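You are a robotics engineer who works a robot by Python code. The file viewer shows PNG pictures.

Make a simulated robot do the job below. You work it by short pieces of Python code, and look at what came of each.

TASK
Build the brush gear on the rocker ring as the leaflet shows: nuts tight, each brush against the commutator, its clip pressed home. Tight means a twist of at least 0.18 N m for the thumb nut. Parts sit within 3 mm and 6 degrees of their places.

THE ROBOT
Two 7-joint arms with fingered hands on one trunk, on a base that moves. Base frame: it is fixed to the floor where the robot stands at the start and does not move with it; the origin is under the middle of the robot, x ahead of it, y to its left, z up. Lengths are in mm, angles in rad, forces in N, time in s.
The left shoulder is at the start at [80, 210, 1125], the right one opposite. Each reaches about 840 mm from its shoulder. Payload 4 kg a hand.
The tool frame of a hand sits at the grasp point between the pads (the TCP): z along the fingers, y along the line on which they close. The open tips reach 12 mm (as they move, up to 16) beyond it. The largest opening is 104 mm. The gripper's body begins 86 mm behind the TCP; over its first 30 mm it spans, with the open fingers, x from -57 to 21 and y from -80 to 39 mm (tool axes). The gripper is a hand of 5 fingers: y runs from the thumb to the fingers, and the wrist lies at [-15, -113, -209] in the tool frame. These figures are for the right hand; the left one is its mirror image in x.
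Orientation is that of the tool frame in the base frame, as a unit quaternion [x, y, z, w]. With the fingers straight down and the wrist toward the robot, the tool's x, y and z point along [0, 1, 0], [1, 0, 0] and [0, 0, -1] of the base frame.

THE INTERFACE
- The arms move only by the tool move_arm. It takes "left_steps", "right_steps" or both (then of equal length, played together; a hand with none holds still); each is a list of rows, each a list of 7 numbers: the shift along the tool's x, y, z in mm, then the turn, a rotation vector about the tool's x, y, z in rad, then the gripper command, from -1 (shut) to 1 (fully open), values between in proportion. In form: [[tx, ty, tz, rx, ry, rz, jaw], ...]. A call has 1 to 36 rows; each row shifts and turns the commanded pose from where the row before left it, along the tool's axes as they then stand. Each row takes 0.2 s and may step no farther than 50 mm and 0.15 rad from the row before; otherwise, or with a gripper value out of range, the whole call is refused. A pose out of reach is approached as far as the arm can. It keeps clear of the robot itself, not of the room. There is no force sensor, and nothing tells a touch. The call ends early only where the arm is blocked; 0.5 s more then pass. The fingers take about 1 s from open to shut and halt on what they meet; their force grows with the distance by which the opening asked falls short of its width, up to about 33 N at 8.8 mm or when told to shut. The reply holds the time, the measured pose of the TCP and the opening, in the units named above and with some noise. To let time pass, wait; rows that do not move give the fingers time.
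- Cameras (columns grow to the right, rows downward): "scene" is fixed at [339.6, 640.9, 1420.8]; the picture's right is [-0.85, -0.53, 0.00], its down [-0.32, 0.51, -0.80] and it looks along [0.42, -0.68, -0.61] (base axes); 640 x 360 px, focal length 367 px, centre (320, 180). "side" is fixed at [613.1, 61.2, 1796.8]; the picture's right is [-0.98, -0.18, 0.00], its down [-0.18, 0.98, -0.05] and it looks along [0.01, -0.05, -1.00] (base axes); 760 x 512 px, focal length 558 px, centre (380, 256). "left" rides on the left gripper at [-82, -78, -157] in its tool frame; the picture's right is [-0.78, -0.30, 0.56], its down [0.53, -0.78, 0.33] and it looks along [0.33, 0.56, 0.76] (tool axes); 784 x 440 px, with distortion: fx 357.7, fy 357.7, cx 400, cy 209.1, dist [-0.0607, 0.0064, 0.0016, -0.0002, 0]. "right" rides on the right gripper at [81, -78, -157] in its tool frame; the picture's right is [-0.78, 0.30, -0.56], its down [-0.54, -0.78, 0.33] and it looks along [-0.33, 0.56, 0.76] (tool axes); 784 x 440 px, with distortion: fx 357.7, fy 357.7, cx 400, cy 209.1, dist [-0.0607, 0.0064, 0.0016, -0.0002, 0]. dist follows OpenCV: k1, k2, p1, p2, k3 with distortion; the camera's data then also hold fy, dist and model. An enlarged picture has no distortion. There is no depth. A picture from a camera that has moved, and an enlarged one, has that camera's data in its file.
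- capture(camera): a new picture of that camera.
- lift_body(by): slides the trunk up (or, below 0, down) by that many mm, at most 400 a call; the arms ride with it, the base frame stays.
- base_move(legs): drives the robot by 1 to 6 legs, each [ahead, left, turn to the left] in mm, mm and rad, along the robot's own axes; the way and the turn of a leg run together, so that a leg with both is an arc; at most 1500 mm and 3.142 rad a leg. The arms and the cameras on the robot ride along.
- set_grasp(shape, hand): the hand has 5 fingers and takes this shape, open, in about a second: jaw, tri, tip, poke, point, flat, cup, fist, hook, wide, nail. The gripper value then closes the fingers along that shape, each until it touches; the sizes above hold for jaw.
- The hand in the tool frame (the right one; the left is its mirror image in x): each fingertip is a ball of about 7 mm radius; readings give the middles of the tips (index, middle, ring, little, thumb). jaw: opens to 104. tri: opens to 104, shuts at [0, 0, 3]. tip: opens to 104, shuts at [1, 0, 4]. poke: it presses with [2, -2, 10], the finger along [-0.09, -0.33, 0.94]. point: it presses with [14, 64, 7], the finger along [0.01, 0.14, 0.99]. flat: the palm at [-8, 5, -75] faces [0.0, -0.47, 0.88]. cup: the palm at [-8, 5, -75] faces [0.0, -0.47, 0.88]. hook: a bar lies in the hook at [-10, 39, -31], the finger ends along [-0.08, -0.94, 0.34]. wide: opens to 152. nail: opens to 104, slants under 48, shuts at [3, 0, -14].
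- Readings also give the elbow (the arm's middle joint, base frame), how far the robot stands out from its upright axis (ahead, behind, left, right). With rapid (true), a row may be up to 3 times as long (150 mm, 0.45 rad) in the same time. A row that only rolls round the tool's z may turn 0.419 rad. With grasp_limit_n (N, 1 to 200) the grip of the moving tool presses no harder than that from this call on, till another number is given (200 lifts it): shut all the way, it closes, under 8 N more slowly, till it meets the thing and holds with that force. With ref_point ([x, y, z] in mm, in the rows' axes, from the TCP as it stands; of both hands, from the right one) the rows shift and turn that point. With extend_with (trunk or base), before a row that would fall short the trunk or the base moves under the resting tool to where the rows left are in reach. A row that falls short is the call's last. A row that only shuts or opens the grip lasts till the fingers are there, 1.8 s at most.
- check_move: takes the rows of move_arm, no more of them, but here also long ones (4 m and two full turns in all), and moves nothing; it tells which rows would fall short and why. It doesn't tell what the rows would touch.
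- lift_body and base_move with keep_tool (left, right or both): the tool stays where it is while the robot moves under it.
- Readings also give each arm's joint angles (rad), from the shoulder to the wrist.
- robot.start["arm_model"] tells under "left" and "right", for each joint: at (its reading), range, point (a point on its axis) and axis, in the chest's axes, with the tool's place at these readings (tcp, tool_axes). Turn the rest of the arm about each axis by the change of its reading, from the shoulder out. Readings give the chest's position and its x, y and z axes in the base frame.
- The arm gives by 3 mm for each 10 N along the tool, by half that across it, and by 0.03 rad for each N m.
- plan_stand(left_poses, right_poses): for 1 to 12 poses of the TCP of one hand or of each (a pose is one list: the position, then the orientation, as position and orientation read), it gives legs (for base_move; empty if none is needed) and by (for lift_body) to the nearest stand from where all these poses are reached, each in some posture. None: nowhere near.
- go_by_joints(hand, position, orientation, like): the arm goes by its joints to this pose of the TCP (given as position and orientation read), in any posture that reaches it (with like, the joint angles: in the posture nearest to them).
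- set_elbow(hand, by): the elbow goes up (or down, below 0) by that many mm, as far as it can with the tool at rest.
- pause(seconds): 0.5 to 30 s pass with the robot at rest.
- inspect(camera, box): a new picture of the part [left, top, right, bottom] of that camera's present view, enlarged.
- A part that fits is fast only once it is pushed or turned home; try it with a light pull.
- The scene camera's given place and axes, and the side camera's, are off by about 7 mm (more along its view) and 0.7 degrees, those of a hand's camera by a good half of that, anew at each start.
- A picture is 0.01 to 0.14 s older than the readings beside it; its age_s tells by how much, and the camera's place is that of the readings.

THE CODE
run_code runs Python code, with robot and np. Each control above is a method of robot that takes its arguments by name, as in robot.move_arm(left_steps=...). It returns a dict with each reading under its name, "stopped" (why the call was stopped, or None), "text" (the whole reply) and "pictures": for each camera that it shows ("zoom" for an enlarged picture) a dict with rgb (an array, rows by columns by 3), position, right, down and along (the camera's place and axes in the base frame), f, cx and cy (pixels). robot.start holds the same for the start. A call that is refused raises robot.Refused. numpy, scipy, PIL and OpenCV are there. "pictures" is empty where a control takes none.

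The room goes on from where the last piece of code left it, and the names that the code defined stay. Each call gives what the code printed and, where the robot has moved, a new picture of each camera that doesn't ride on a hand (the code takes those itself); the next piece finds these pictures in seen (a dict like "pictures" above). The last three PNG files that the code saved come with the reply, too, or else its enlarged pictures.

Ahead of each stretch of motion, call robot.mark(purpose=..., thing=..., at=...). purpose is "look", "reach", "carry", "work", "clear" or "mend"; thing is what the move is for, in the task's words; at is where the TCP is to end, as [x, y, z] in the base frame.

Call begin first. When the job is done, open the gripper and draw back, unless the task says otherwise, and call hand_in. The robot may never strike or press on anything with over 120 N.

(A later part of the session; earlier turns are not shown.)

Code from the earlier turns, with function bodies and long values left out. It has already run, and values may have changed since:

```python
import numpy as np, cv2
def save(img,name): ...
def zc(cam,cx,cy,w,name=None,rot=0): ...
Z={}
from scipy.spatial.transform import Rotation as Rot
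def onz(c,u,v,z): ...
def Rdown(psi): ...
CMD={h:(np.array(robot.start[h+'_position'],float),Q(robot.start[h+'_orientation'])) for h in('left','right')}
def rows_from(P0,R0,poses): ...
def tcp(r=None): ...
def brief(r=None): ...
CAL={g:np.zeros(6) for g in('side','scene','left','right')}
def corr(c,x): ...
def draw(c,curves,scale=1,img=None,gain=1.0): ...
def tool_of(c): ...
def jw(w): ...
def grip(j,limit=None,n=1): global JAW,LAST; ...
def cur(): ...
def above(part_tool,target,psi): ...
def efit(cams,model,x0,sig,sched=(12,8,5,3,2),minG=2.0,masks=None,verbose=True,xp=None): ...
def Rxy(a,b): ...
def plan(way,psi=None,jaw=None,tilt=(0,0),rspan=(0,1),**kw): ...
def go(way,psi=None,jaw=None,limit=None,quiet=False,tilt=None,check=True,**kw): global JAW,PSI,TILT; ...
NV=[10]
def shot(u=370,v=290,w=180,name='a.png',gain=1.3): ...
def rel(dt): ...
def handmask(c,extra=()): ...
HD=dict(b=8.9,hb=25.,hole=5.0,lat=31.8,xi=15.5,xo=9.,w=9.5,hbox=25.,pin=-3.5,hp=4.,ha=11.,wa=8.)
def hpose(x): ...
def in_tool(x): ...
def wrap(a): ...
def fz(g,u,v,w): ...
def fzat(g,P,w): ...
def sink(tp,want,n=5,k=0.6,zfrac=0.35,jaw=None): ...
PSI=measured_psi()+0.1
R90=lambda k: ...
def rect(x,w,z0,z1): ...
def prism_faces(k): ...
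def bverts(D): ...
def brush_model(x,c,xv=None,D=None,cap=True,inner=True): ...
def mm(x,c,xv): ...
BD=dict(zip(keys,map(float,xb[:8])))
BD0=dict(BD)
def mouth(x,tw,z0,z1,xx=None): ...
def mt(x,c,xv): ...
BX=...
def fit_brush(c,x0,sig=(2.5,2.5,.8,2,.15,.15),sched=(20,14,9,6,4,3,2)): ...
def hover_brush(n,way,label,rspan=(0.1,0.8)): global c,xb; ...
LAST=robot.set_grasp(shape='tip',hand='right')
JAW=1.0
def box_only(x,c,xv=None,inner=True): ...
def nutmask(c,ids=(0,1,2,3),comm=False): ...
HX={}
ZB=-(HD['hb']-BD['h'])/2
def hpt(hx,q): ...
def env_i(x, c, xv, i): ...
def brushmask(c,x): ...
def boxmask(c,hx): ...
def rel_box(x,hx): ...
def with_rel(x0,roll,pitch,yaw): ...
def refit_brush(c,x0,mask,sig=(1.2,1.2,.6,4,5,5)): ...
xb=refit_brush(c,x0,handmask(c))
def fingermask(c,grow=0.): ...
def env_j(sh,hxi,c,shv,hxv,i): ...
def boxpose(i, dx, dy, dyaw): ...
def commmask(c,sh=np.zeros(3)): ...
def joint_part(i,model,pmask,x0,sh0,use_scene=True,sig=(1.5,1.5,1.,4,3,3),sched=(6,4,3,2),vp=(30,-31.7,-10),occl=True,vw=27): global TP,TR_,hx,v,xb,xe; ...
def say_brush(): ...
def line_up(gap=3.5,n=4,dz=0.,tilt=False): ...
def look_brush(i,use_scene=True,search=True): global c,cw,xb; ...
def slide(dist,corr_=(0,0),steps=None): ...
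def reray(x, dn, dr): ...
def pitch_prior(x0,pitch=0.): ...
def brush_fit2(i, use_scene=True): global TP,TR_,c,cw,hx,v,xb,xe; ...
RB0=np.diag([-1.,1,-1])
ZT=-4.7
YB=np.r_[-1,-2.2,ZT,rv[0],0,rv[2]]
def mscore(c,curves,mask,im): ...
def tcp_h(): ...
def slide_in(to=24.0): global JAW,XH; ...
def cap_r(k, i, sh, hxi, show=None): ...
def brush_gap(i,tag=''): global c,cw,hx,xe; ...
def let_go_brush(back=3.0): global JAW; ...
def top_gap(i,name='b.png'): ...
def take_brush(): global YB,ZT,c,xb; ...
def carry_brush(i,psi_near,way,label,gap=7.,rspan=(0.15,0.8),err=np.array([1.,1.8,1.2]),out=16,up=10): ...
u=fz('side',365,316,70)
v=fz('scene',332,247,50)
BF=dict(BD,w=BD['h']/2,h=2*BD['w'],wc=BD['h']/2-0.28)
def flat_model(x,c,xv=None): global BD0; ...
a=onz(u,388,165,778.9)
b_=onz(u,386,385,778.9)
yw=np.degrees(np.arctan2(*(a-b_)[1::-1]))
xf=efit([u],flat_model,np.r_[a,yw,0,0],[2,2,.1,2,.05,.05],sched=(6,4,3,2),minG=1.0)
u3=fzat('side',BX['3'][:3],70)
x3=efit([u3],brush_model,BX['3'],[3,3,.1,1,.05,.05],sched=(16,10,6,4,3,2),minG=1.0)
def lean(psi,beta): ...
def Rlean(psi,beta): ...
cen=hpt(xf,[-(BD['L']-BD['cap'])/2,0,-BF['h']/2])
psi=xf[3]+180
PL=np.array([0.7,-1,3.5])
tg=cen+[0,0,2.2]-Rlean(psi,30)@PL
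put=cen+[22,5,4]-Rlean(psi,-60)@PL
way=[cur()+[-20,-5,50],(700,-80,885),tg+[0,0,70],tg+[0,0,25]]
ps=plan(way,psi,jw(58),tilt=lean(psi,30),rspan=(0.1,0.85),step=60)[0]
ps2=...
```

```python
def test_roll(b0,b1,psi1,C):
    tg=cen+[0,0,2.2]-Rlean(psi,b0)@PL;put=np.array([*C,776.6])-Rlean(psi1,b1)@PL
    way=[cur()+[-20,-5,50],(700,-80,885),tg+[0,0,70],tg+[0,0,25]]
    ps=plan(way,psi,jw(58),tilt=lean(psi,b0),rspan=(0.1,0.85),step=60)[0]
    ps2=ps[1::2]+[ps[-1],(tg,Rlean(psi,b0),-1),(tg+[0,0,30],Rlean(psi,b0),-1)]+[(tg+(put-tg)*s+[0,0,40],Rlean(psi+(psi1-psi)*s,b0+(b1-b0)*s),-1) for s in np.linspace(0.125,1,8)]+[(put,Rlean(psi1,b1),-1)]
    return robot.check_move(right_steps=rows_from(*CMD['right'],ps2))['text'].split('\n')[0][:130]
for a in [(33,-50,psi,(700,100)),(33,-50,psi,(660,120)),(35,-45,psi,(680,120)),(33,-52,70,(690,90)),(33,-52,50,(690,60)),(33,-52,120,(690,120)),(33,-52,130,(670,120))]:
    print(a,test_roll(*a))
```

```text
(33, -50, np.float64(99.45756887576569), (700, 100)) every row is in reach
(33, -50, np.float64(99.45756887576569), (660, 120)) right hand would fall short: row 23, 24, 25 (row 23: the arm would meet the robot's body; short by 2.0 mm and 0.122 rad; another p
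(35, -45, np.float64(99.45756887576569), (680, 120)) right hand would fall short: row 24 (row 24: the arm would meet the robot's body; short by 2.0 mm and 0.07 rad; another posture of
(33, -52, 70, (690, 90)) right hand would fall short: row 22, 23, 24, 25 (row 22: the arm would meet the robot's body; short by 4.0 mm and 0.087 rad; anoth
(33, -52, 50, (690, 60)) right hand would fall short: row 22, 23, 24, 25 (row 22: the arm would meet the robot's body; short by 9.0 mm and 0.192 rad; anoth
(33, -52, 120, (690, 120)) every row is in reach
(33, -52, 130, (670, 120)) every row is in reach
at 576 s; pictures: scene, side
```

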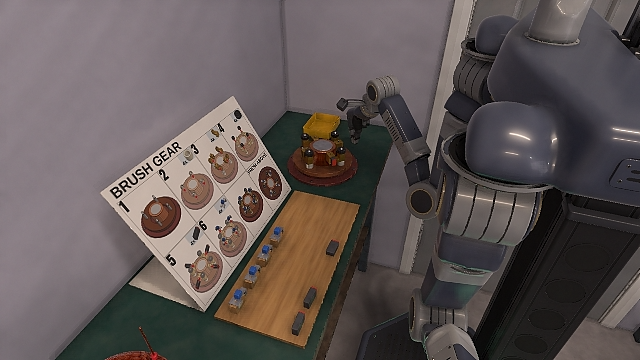

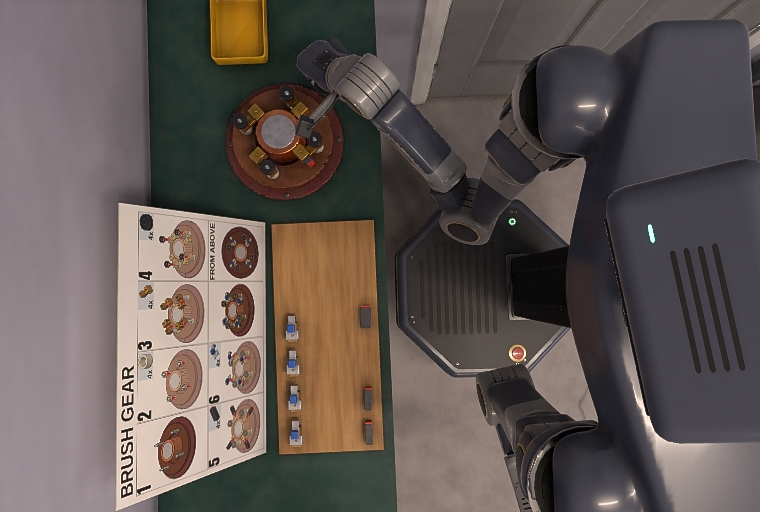

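```python
B0=33
tg=cen+[0,0,2.4]-Rlean(psi,B0)@PL-[2.5,2,0]
robot.mark(purpose='mend',thing='fallen second brush: pinch it by its ends',at=tg.round(1).tolist())
go([cur()+[-20,-5,50],(700,-80,885),tg+[0,0,70],tg+[0,0,24]],psi,jw(54),tilt=lean(psi,B0),rspan=(0.1,0.85),jspan=(0.2,0.6),limit=200)
c=shot(385,290,220,name=None)
xf=efit([c],flat_model,xf,[3,3,.8,2,.1,.1],sched=(24,16,10,6,4,3,2),masks=[handmask(c)],minG=1.0);print(xf.round(2));save(draw(c,flat_model(xf,c),gain=1.5),'a.png');print(LAST['right_fingertips'])
```

```text
t 582.0 P [631.3 122.3 802.8] err [3.9 3.9 1.2] rot err deg [ 0.16  0.21 -0.78] w 55.6 tips [0.2, 34.6, 3.7] [0.1, -34.8, 2.7] elbow [519.0, 110.9, 1105.3] q [-1.04  1.47  2.04  1.45 -1.1  -1.84 -1.82]
fit n 92 of 115 med 0.46 inl 0.8
[631.67 103.03 778.09 -80.06  -0.01   0.02]
[[0.2, 34.6, 3.7], [-9.7, -3.6, -46.9], [-24.3, -6.5, -55.3], [-36.3, -8.4, -61.8], [0.1, -34.8, 2.7]]
at 582 s; pictures: scene, side, a.png
```

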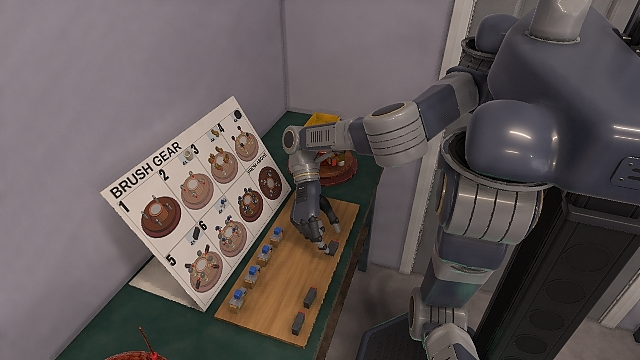

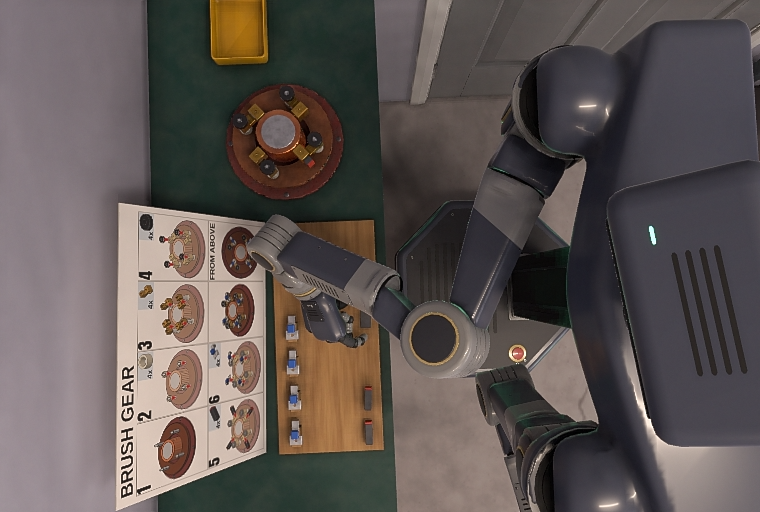

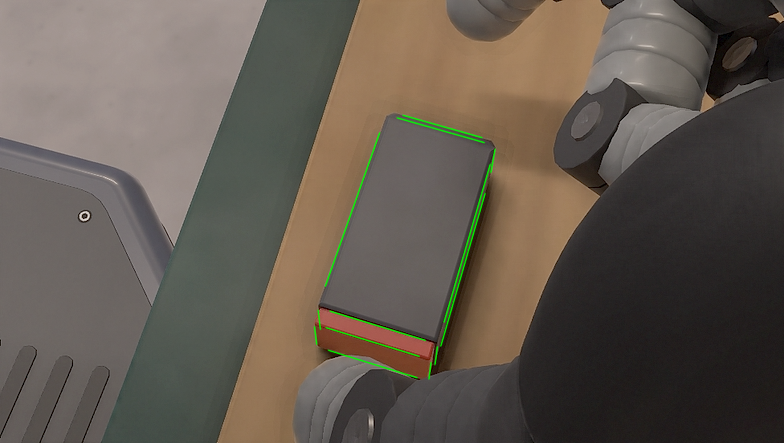

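```python
PL=np.array([0.4,-0.5,3.5])
def to_flat(dz):
    P,R=tool_of(Z['r%d'%NV[0]]);cen=hpt(xf,[-(BD['L']-BD['cap'])/2,0,-BF['h']/2]);return cen+[0,0,dz]-(P+R@PL)
mv=to_flat(1.8);print(mv)
go([cur()+mv*[1,1,0.4],cur()+mv],PSI+0.6,minn=5)
c=shot(395,280,200,name=None)
xf=efit([c],flat_model,np.r_[xf[:2],778.6,xf[3:]],[3,3,.8,2,.1,.1],sched=(16,10,6,4,3,2),masks=[handmask(c)],minG=1.0);print(xf.round(2),to_flat(0));save(draw(c,flat_model(xf,c),gain=1.5),'a.png')
save(draw(fzat('scene',xf[:3]+[-3,17,0],44),[],gain=1.6,scale=1.4),'b.png')
```

```text
[ -1.7851247    0.14345297 -26.36776885]
t 583.6 P [631.3 121.5 779.9] err [5.7 2.9 4.7] rot err deg [ 0.16 -0.03 -0.66] w 57.8 tips [0.9, 34.6, 4.2] [1.8, -37.0, 3.1] elbow [524.7, 106.3, 1093.8] q [-1.02  1.43  2.07  1.4  -1.08 -1.8  -1.84]
fit n 110 of 115 med 0.38 inl 0.85
[631.12 103.39 778.34 -80.24  -0.02   0.04] [-1.34942275 -0.47418962 -5.54498615]
at 584 s; pictures: scene, side, a.png, b.png
```

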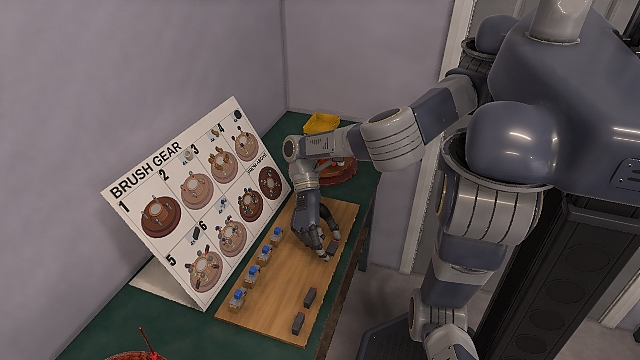

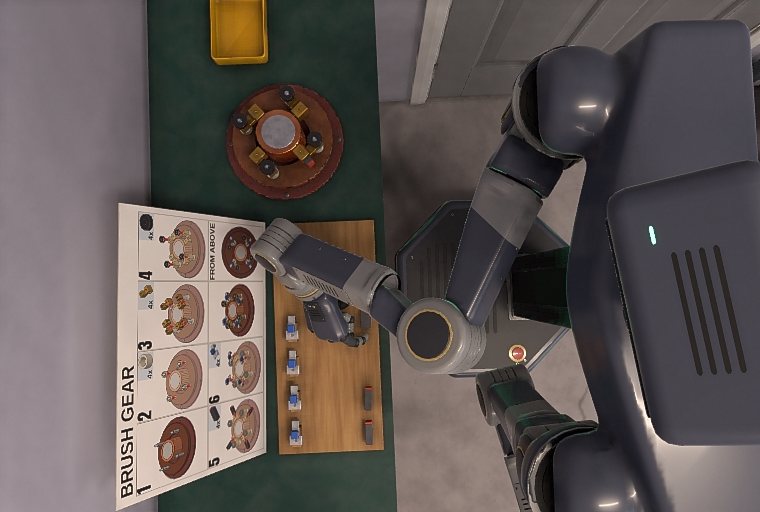

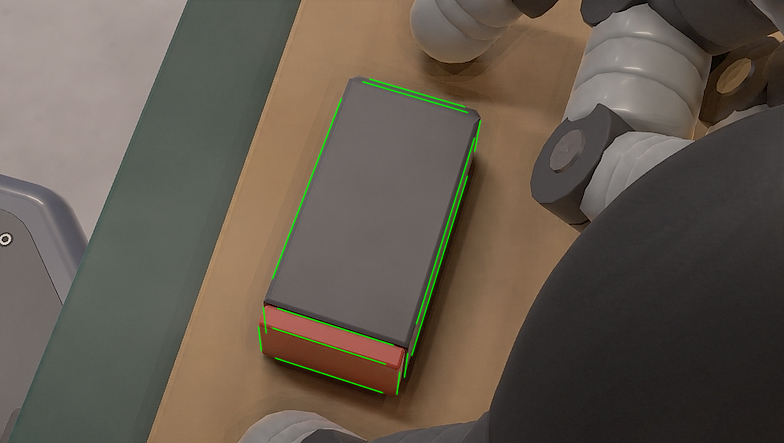

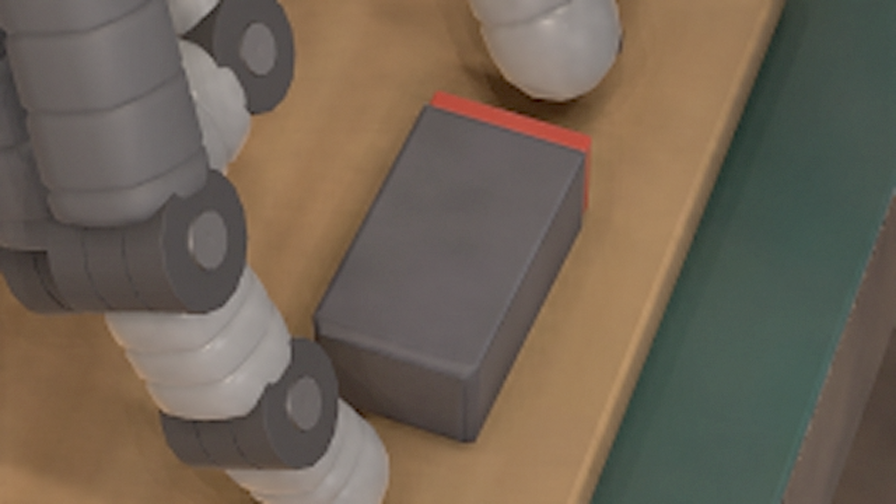

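```python
go([cur()+[-1.0,-0.4,-2.6]],minn=2)
c=shot(395,280,200,name=None)
xf=efit([c],flat_model,np.r_[xf[:2],778.6,xf[3:]],[3,3,.8,2,.1,.1],sched=(16,10,6,4,3,2),masks=[handmask(c)],minG=1.0);print(xf.round(2),to_flat(0));save(draw(c,flat_model(xf,c),gain=1.5),'a.png')
save(draw(fzat('scene',xf[:3]+[-3,17,0],60),[],gain=1.6,scale=1.6),'b.png');print(LAST['right_fingertips'])
```

```text
t 584.5 P [631.2 121.5 780. ] err [6.6 3.3 7.4] rot err deg [ 0.16 -0.03 -0.66] w 56.9 tips [-0.1, 34.6, 4.1] [1.2, -37.0, 2.9] elbow [524.7, 106.3, 1093.8] q [-1.02  1.43  2.07  1.4  -1.08 -1.8  -1.84]
fit n 111 of 115 med 0.29 inl 0.77
[630.98 103.4  778.18 -80.34  -0.04   0.06] [-1.28190303 -0.42671875 -5.87575631]
[[-0.1, 34.6, 4.1], [-9.7, -3.6, -46.9], [-24.3, -6.5, -55.3], [-36.3, -8.4, -61.8], [1.2, -37.0, 2.9]]
at 584 s; pictures: scene, side, a.png, b.png
```

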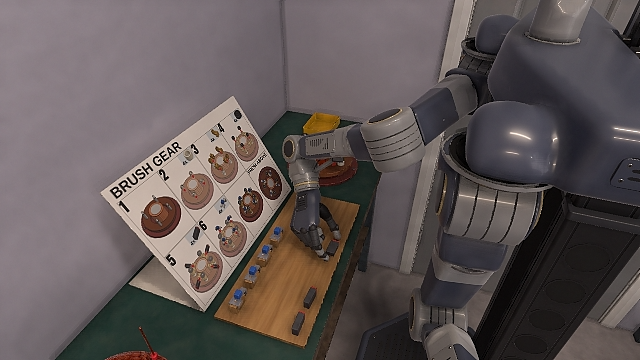

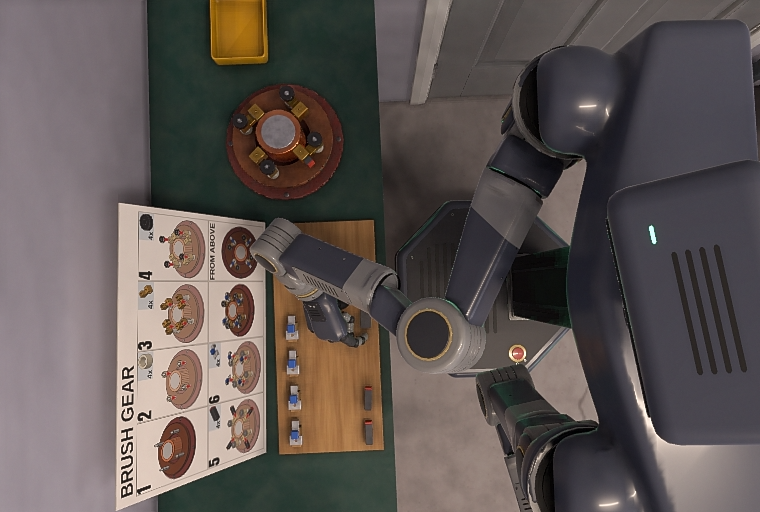

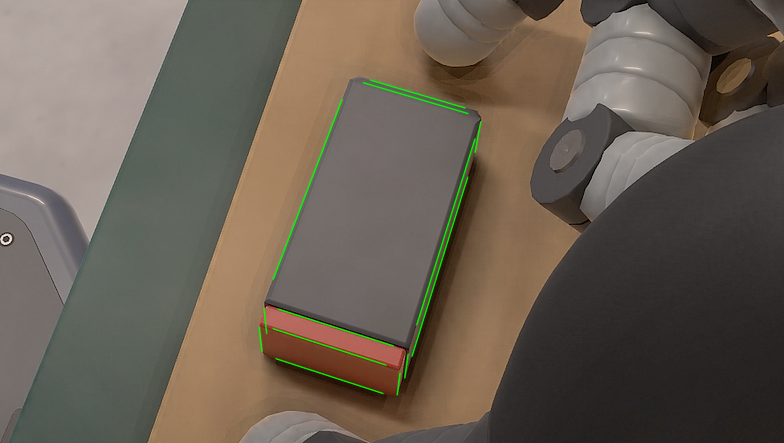

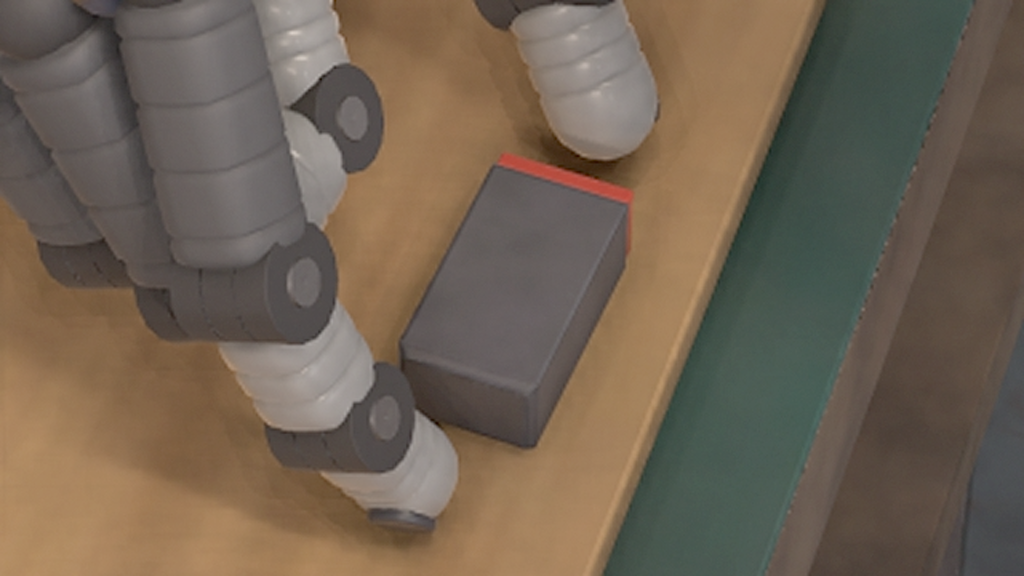

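```python
print(LAST['text'][:300]);P,R=tcp()
print([(P+R@np.array(t)).round(1) for t in LAST['right_fingertips']])
print(robot.check_move(right_steps=[[0,0,3,0,0,0,JAW]])['text'])
v=fzat('scene',xf[:3]+[25,17,5],60);save(draw(v,[],gain=1.7,scale=1.7),'b.png')
k=corr(zc('right',480,260,200),CAL['right']);save(draw(k,[],gain=1.6,scale=1.3),'a.png')
```

```text
t: 584.5
left_position: [374.3, 461.8, 750.1]
left_orientation: [0.631, 0.776, -0.002, 0.0]
left_width: 103.6
left_shape: jaw
left_fingertips: [[-5.1, 57.9, 3.0], [10.8, 58.6, 3.6], [27.3, 60.9, 0.2], [43.0, 56.6, -18.8], [0.8, -59.5, 2.1]]
left_joint angles: [1.653, -0.035, 0.112, 1.995, 0.707, -1.
[array([623.5, 155.3, 776.8]), array([665. , 123.1, 814.1]), array([682.1, 123. , 813.1]), array([695.8, 123.3, 812.1]), array([634.6,  84.6, 777.9])]
every row is in reach
right fingertips at the last pose, as now bent (base frame): [[620.0, 155.0, 769.0], [661.0, 122.0, 806.0], [679.0, 122.0, 804.0], [692.0, 123.0, 804.0], [631.0, 84.0, 769.0]]
at 584 s; pictures: scene, side, b.png, a.png
```

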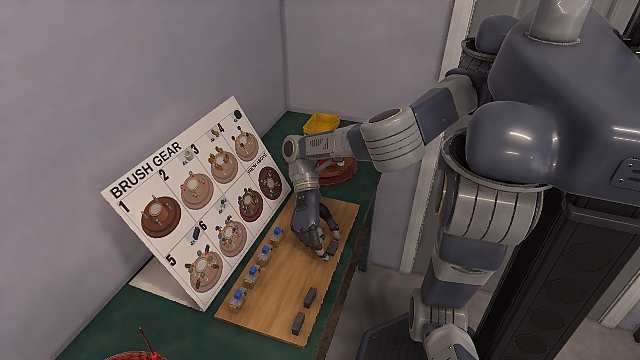

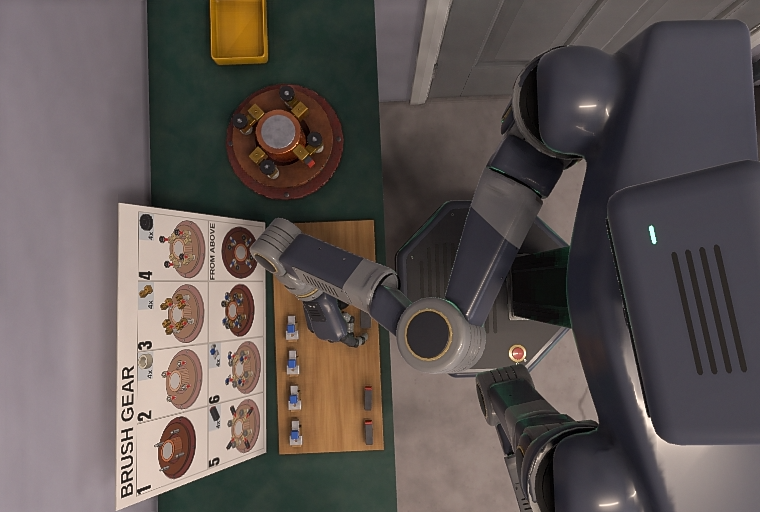

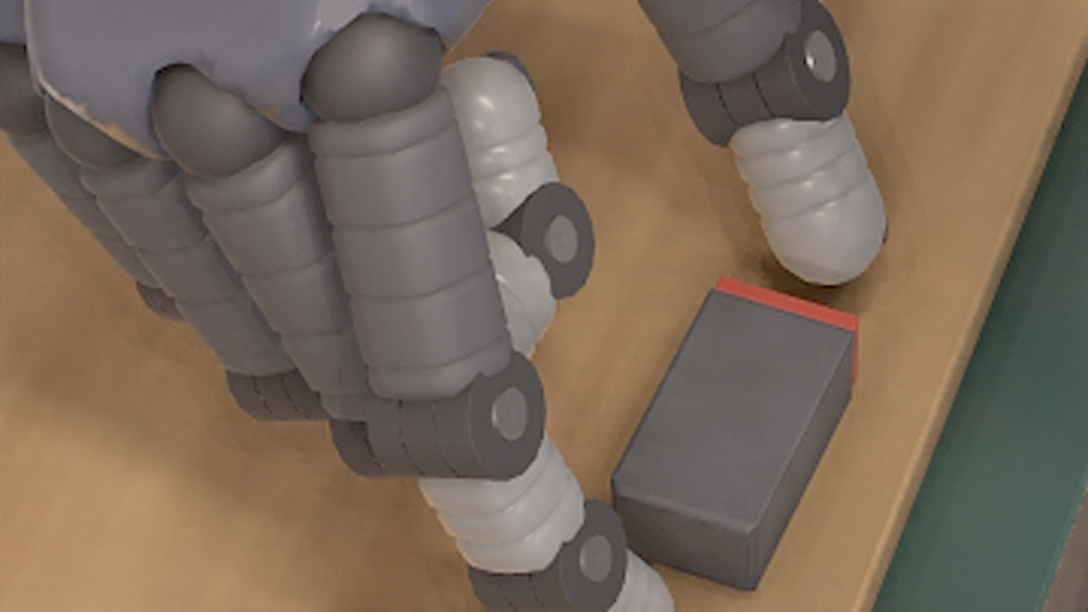

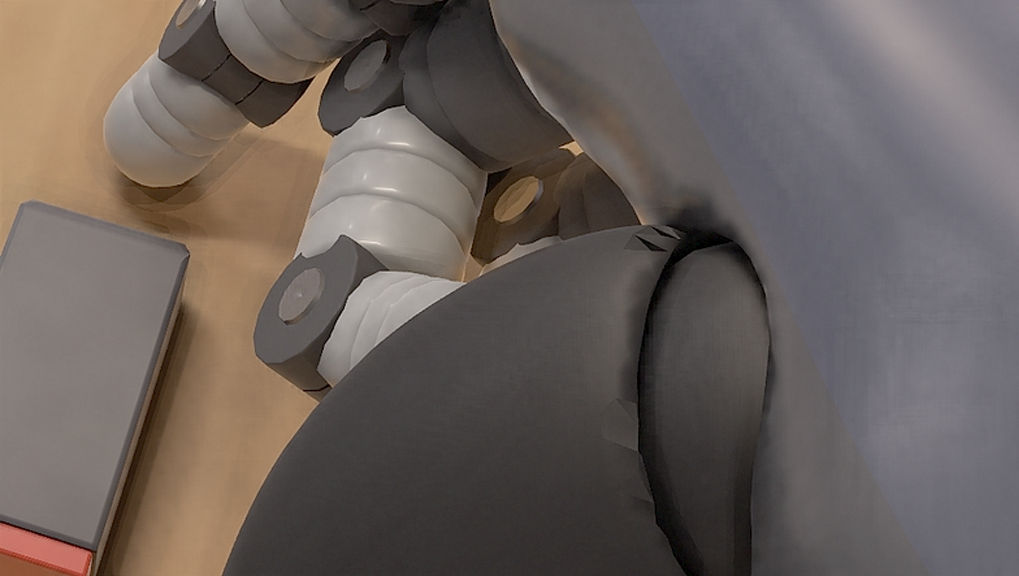

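```python
go([cur()+[1.2,0.2,4.6]],minn=1)
grip(-1,20,3)
c=shot(395,280,200,name=None);i1=draw(c,[],gain=1.5)
go([cur()+[0,0,12]],minn=3)
c=shot(395,280,200,name=None);save(np.vstack([i1,draw(c,[],gain=1.5)]),'a.png')
save(draw(fzat('scene',xf[:3]+[-3,17,5],60),[],gain=1.6,scale=1.6),'b.png');print(LAST['right_fingertips'])
```

```text
t 585.0 P [630.4 122.4 781.1] err [4.6 4.  3.9] rot err deg [-0.2  -0.06 -0.67] w 57.5 tips [-0.1, 34.6, 4.1] [0.0, -36.6, 2.5] elbow [522.1, 107.2, 1090.8] q [-1.03  1.43  2.07  1.41 -1.09 -1.8  -1.83]
grip w 34.0 [[0.3, 17.1, 5.4], [-9.7, -3.6, -46.9], [1.2, -36.1, 3.2]] None
t 587.6 P [630.6 121.7 790.5] err [4.8 3.3 1.3] rot err deg [ 0.27 -0.02 -0.69] w 28.6 tips [0.6, 16.6, 5.2] [1.2, -34.0, 3.0] elbow [520.8, 111.9, 1098.0] q [-1.03  1.45  2.06  1.44 -1.09 -1.82 -1.84]
[[0.6, 16.6, 5.2], [-8.9, -2.2, -56.4], [-25.1, -7.4, -63.5], [-36.0, -6.9, -68.9], [1.2, -34.0, 3.0]]
at 588 s; pictures: scene, side, a.png, b.png
```

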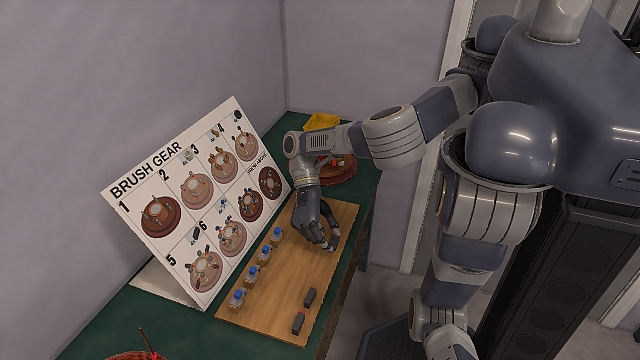

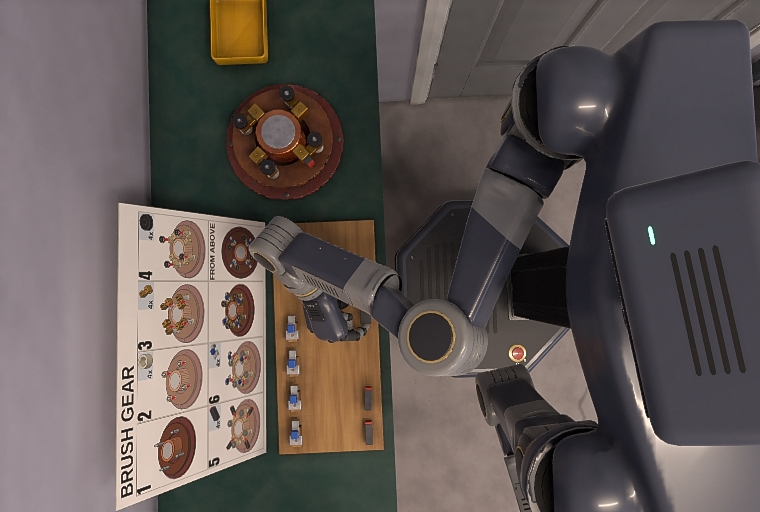

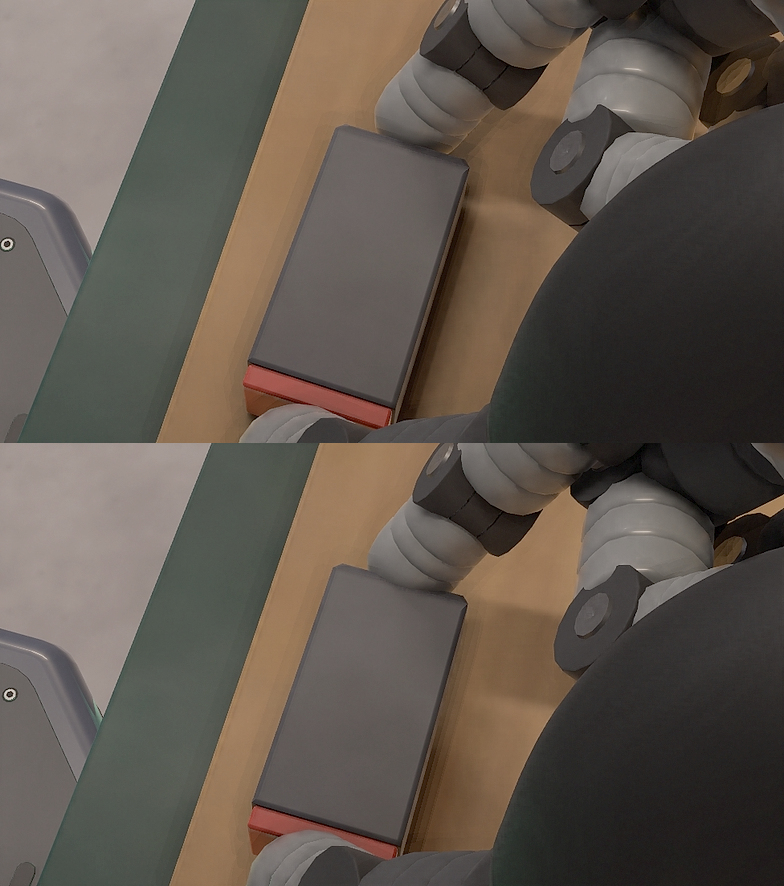

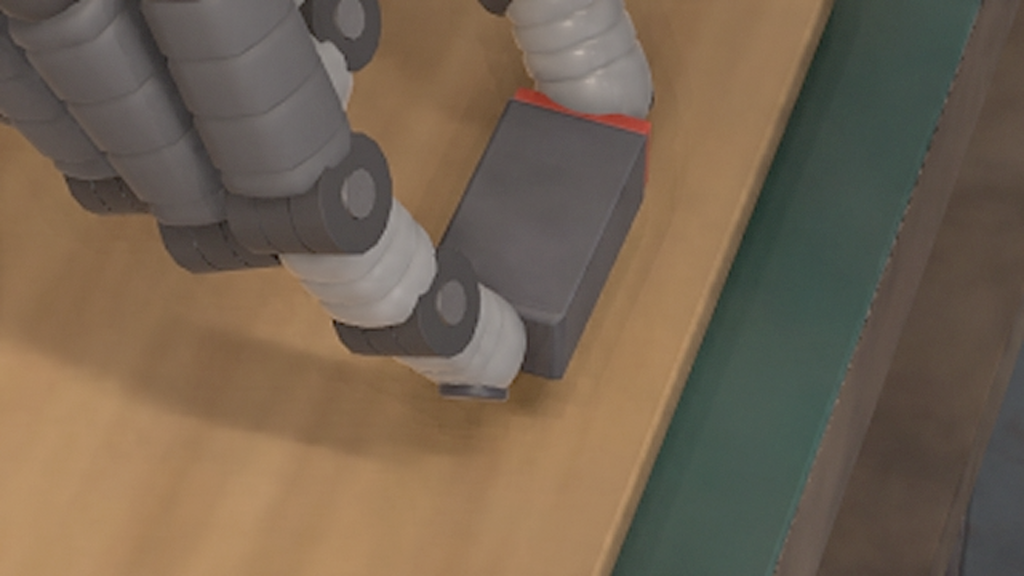

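```python
P,R=tool_of(Z['r%d'%NV[0]]);x0=np.r_[xf[:3]+[1.5,-8,9.5],xf[3:]]
xf=efit([c],flat_model,x0,[3,3,1.5,3,4,4],sched=(24,16,10,6,4,3,2),masks=[handmask(c)],minG=1.0);print(xf.round(2));save(draw(c,flat_model(xf,c),gain=1.5),'a.png')
p,Rb=hpose(xf);CT=R.T@(hpt(xf,[-(BD['L']-BD['cap'])/2,0,-BF['h']/2])-P);RT=R.T@Rb;print(CT.round(1))
psi1=120
for b1 in (-50,-54,-57):
    Rw=Rlean(psi1,b1)@RT;print(b1,'brush y axis',Rw[:,1].round(3),'x axis',Rw[:,0].round(3))
```

```text
fit n 48 of 94 med 0.25 inl 0.94
[632.45  96.09 788.23 -78.36  -0.66   0.49]
[-2.4 -8.1  9.2]
-50 brush y axis [0.096 0.102 0.99 ] x axis [ 0.488 -0.872  0.042]
-54 brush y axis [0.036 0.067 0.997] x axis [ 0.485 -0.873  0.041]
-57 brush y axis [-0.009  0.041  0.999] x axis [ 0.484 -0.874  0.04 ]
at 588 s; pictures: a.png
```

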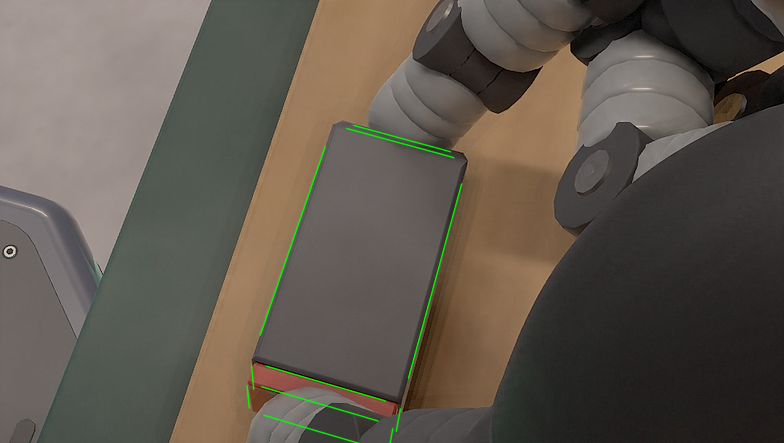

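```python
b1=-55;put=np.array([692,108,779.0])-Rlean(psi1,b1)@CT-[3,3,1.5]
robot.mark(purpose='mend',thing='fallen second brush: stand it upright on the board',at=put.round(1).tolist())
go([cur()+[8,0,14],put+[-10,0,20],put+[0,0,6]],psi1,tilt=lean(psi1,b1),rspan=(0.05,0.92))
c=shot(395,280,200,name=None);save(draw(c,[],gain=1.5),'a.png')
save(draw(fzat('scene',[692,108,780],60),[],gain=1.6,scale=1.6),'b.png');print(LAST['right_fingertips']);P,R=tcp();print(P+R@CT,[(P+R@np.array(t)).round(1) for t in LAST['right_fingertips']])
```

```text
t 591.0 P [681.5 110.  789. ] err [4.3 2.4 2.2] rot err deg [-0.11 -0.23 -0.56] w 29.1 tips [-0.5, 15.4, 3.9] [1.2, -34.0, 3.0] elbow [332.2, 63.6, 981.2] q [-1.73  1.03  2.26  2.05  0.34 -1.55 -3.02]
[[-0.5, 15.4, 3.9], [-7.9, -2.2, -59.4], [-24.8, -4.3, -65.8], [-36.5, -6.4, -71.6], [1.2, -34.0, 3.0]]
[693.24804427 107.29319754 785.71075654] [array([677. , 125.1, 787.1]), array([644. ,  86.5, 829.4]), array([648.8,  86.9, 847. ]), array([651.5,  86. , 859.9]), array([699.8,  81.3, 786.4])]
at 591 s; pictures: scene, side, a.png, b.png
```

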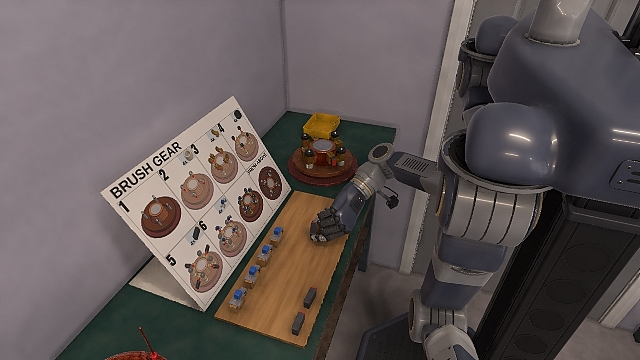

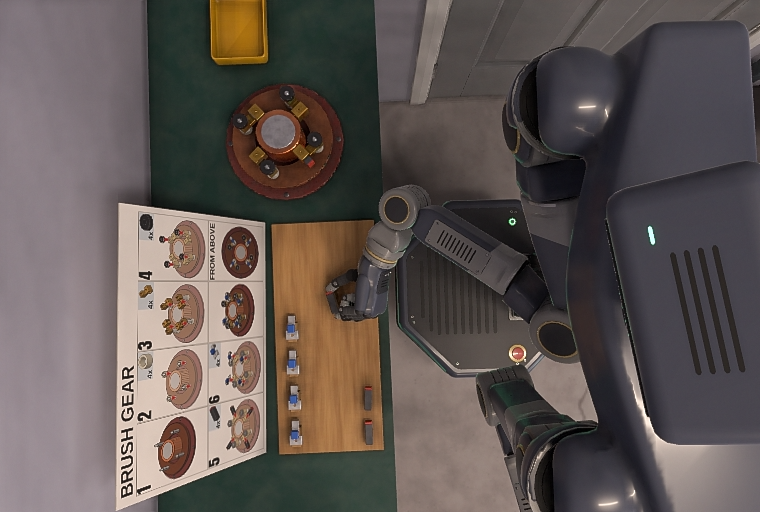

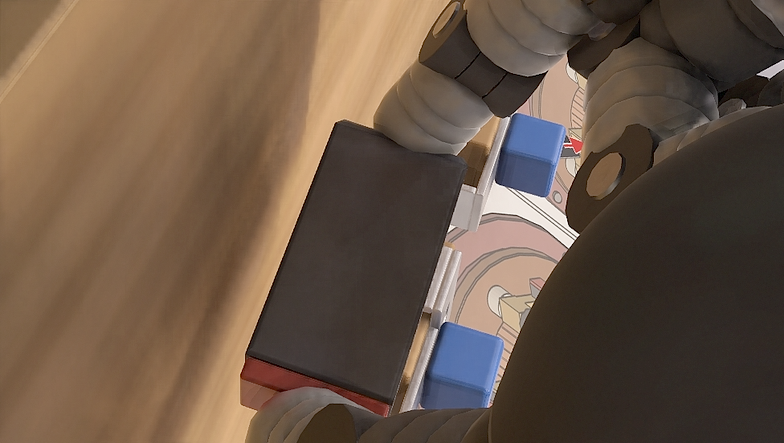

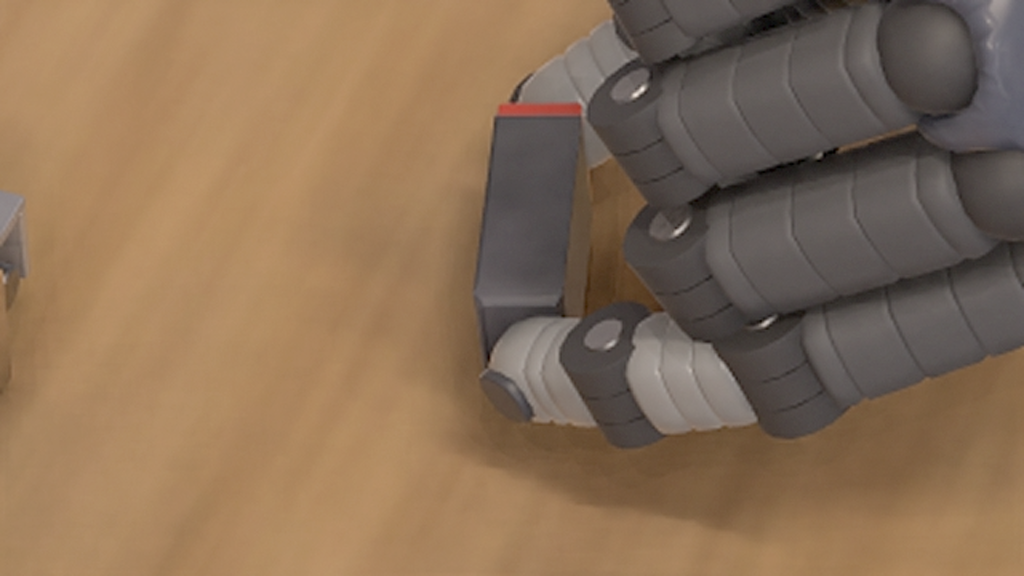

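```python
go([cur()+[0,0,-8.2]],minn=4)
grip(jw(66),200,1)
c=shot(395,280,200,name=None);save(draw(c,[],gain=1.5),'a.png')
save(draw(fzat('scene',[692,108,780],60),[],gain=1.6,scale=1.6),'b.png')
u=fzat('side',[697,98,787],70);save(draw(u,[],gain=1.5),'c.png')
```

```text
t 592.3 P [681.4 110.1 780.8] err [4.2 2.5 2.2] rot err deg [-0.09 -0.33 -0.58] w 29.3 tips [-0.5, 15.4, 3.9] [1.2, -34.0, 3.0] elbow [332.0, 58.8, 978.6] q [-1.74  1.01  2.28  2.02  0.36 -1.53 -3.02]
grip w 69.2 [[0.4, 42.2, 4.6], [-7.0, -4.1, -47.6], [0.4, -42.6, 2.4]] None
at 594 s; pictures: scene, side, a.png, b.png, c.png
```

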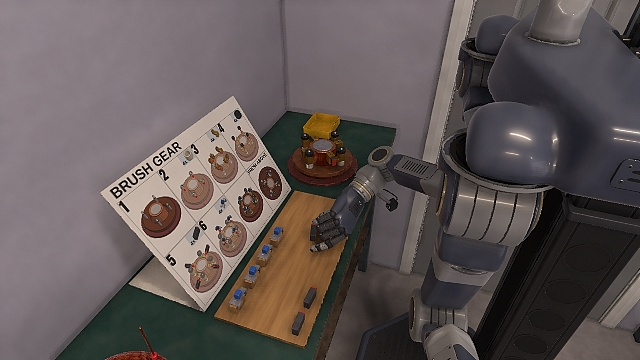

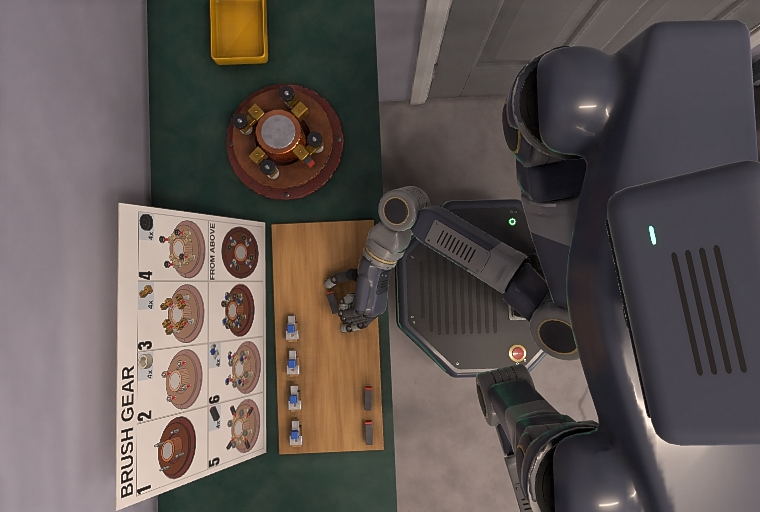

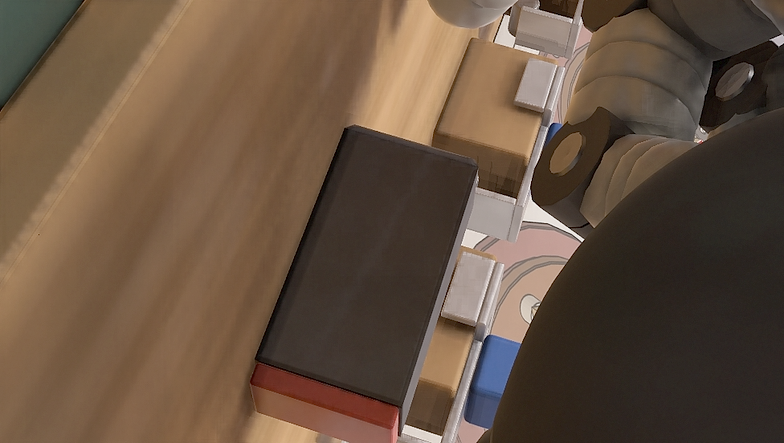

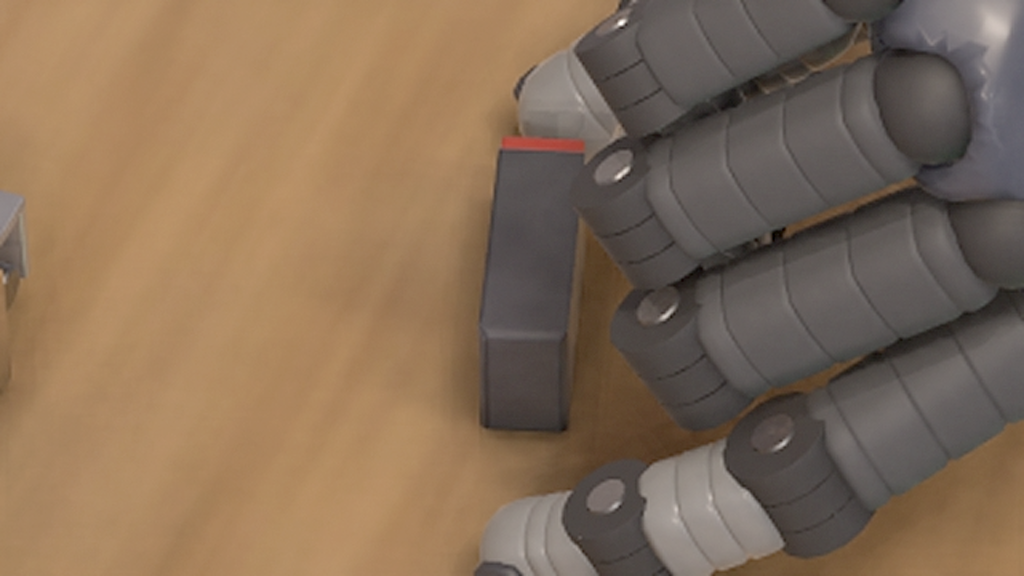

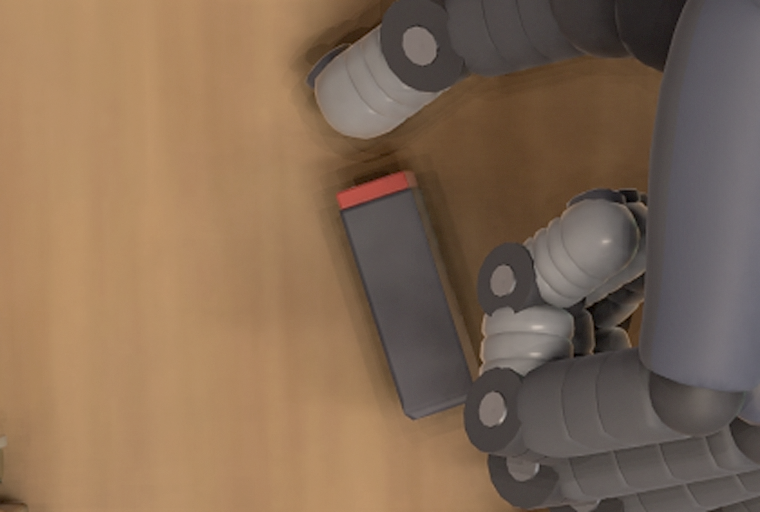

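```python
a=onz(u,377,200,786.4);b_=onz(u,440,408,786.4);yw=np.degrees(np.arctan2(*(a-b_)[1::-1]))
x=efit([u],brush_model,np.r_[a,yw,0,0],[2,2,.1,2,.05,.05],sched=(6,4,3,2),minG=1.0);print(x.round(1));BX['2']=x
GB=np.array([-3.0,-1.2,-3.3])
def hover_brush(n,way,label,rspan=(0.1,0.8),purpose='reach',err=np.array([3.,3,0]),up=45):
    global c,xb
    psi=BX[n][3]+90;tg=above(GB,BX[n][:3]+[0,0,24],psi)-err
    robot.mark(purpose=purpose,thing=label,at=[tg[0],tg[1],783])
    go(way+[tg+[0,0,up],tg],psi,jw(30),jspan=(0.3,0.7),rspan=rspan,tilt=(0,0),limit=200)
    c=shot(345,275,200,name=None);xb=fit_brush(c,BX[n]);save(draw(c,brush_model(xb,c),gain=1.5),'a.png')
hover_brush('2',[cur()+[-2,-2,40]],'second brush, standing again',rspan=(0.15,0.9),purpose='mend',up=22)
```

```text
fit n 87 of 101 med 0.39 inl 0.75
[699.7  88.8 786.4 -61.5   0.   -0. ]
t 599.4 P [702.3  92.3 808.6] err [6.  3.3 1.5] rot err deg [ 0.2  -0.12 -0.51] w 32.1 tips [-0.1, 24.1, 4.1] [-0.5, -23.9, 3.1] elbow [336.1, 104.9, 1117.8] q [-1.66  1.52  2.    2.03 -0.73 -0.78 -1.05]
fit n 112 of 113 med 0.26 inl 0.95
brush [699.46  89.62 785.53 -61.56  -0.    -0.  ] in tool [-0.52 -2.38 22.06] yaw-psi -0.07
at 599 s; pictures: scene, side, a.png
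```

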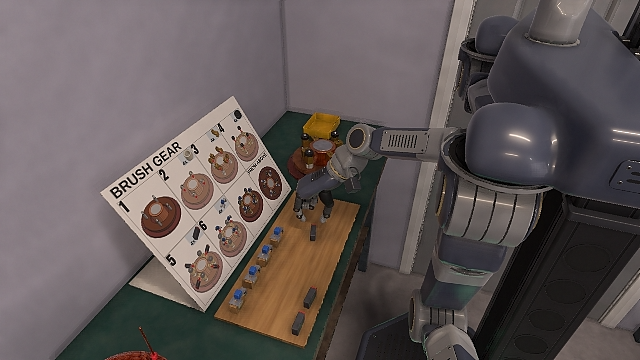

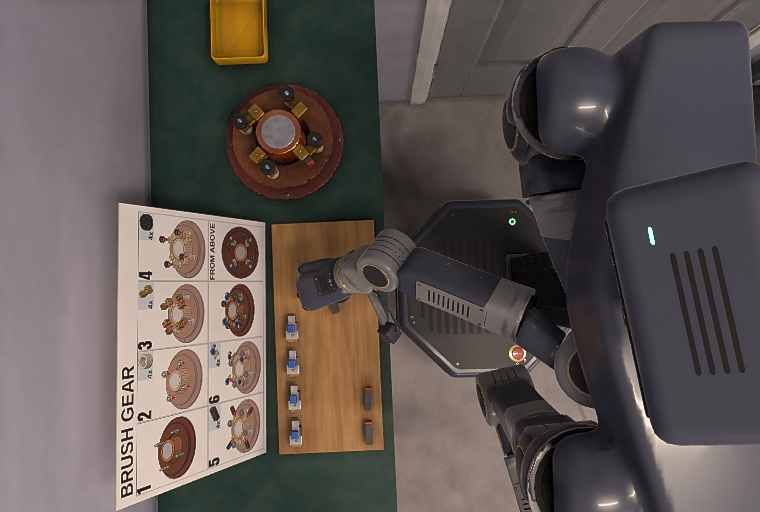

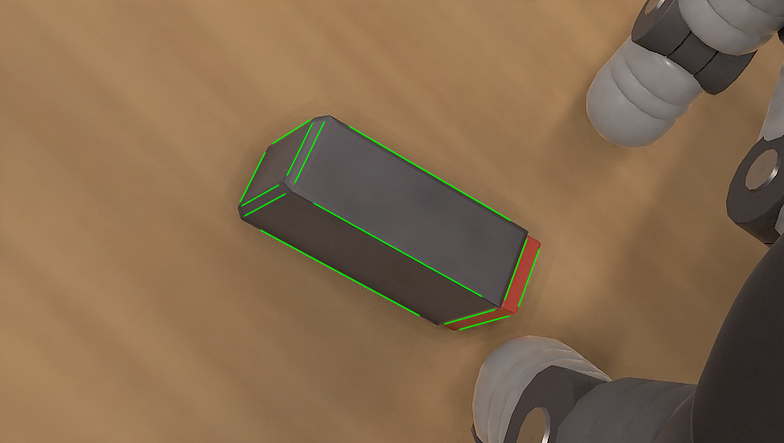

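```python
r=robot.set_elbow(hand='right',by=-260);LAST=r;brief()
c=shot(345,275,200,name=None);xb=fit_brush(c,BX['2'])
def take_brush(force=16):
    global c,xb,YB,ZT
    sink(in_tool(xb)[0],GB+[0,0,-0.6],k=0.0,n=5)
    c=shot(360,280,180,name=None);xb=fit_brush(c,np.r_[xb[:2],786,xb[3:]],sched=(14,9,6,4,3,2));tp=in_tool(xb)[0]
    if abs(tp[0]-GB[0])>1.0 or abs(tp[2]-GB[2])>1.1 or abs(tp[1]-GB[1])>2.5:
        go([rel(tp-GB)],minn=2);c=shot(360,280,180,name=None);xb=fit_brush(c,np.r_[xb[:2],786,xb[3:]],sched=(14,9,6,4,3,2))
    grip(-1,force,4)
    c=shot(360,275,170,name=None);xb=fit_brush(c,np.r_[xb[:2],786,xb[3:]],sig=(2,2,.8,4,2,2),sched=(14,9,6,4,3,2));save(draw(c,brush_model(xb,c),gain=1.5),'a.png')
    tp,tR=in_tool(xb);rv=np.degrees(Rot.from_matrix(tR@RB0.T).as_rotvec());ZT=tp[2]-1.3;YB=np.r_[tp[0]+0.9,tp[1],ZT,1.5,0,-4.];print(rv.round(1),YB.round(2))
    assert 4<LAST['right_width']<13
take_brush()
```

```text
t 601.4 P [702.5  92.4 809. ] err [6.2 3.4 1.9] rot err deg [ 0.1  -0.06 -0.51] w 32.1 tips [-0.1, 24.1, 4.1] [-0.5, -23.9, 3.1] elbow [363.7, -59.2, 858.7] q [-1.78  0.5   1.36  2.03 -0.49 -1.42 -0.11]
fit n 112 of 113 med 0.25 inl 0.93
brush [699.43  89.81 785.43 -61.59  -0.     0.01] in tool [-0.42 -2.54 22.5 ] yaw-psi -0.1
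t 602.8 P [697.4  93.8 781.8] err [3.5 3.1 1.1] rot err deg [ 0.2  -0.12 -0.51] w 32.1 tips [-0.1, 24.1, 4.1] [-0.5, -23.9, 3.1] elbow [387.4, -114.7, 836.3] q [-1.81  0.28  1.28  1.99 -0.38 -1.41  0.1 ]
fit n 113 of 113 med 0.28 inl 0.93
brush [698.72  89.88 784.63 -61.58  -0.     0.02] in tool [-4.53 -0.27 -3.16] yaw-psi -0.08
t 603.7 P [699.9  93.2 781.2] err [4.4 3.4 0.6] rot err deg [ 0.3  -0.18 -0.51] w 32.1 tips [-0.1, 24.1, 4.1] [-0.5, -23.9, 3.1] elbow [398.0, -123.2, 832.6] q [-1.76  0.26  1.22  1.99 -0.36 -1.42  0.13]
fit n 112 of 113 med 0.26 inl 0.96
brush [700.73  88.75 785.46 -61.52  -0.01   0.03] in tool [-3.59 -1.07 -3.75] yaw-psi -0.03
grip w 5.4 [[1.8, 8.1, 4.0], [-9.4, -4.2, -54.5], [-0.9, -13.1, 3.7]] None
fit n 24 of 113 med 0.46 inl 0.75
brush [699.1   87.23 785.88 -66.38  -1.63  -0.13] in tool [-4.02 -3.34 -4.02] yaw-psi -4.88
[ 0.7 -1.6  4.3] [-3.12 -3.34 -5.32  1.5   0.   -4.  ]
at 606 s; pictures: scene, side, a.png
```

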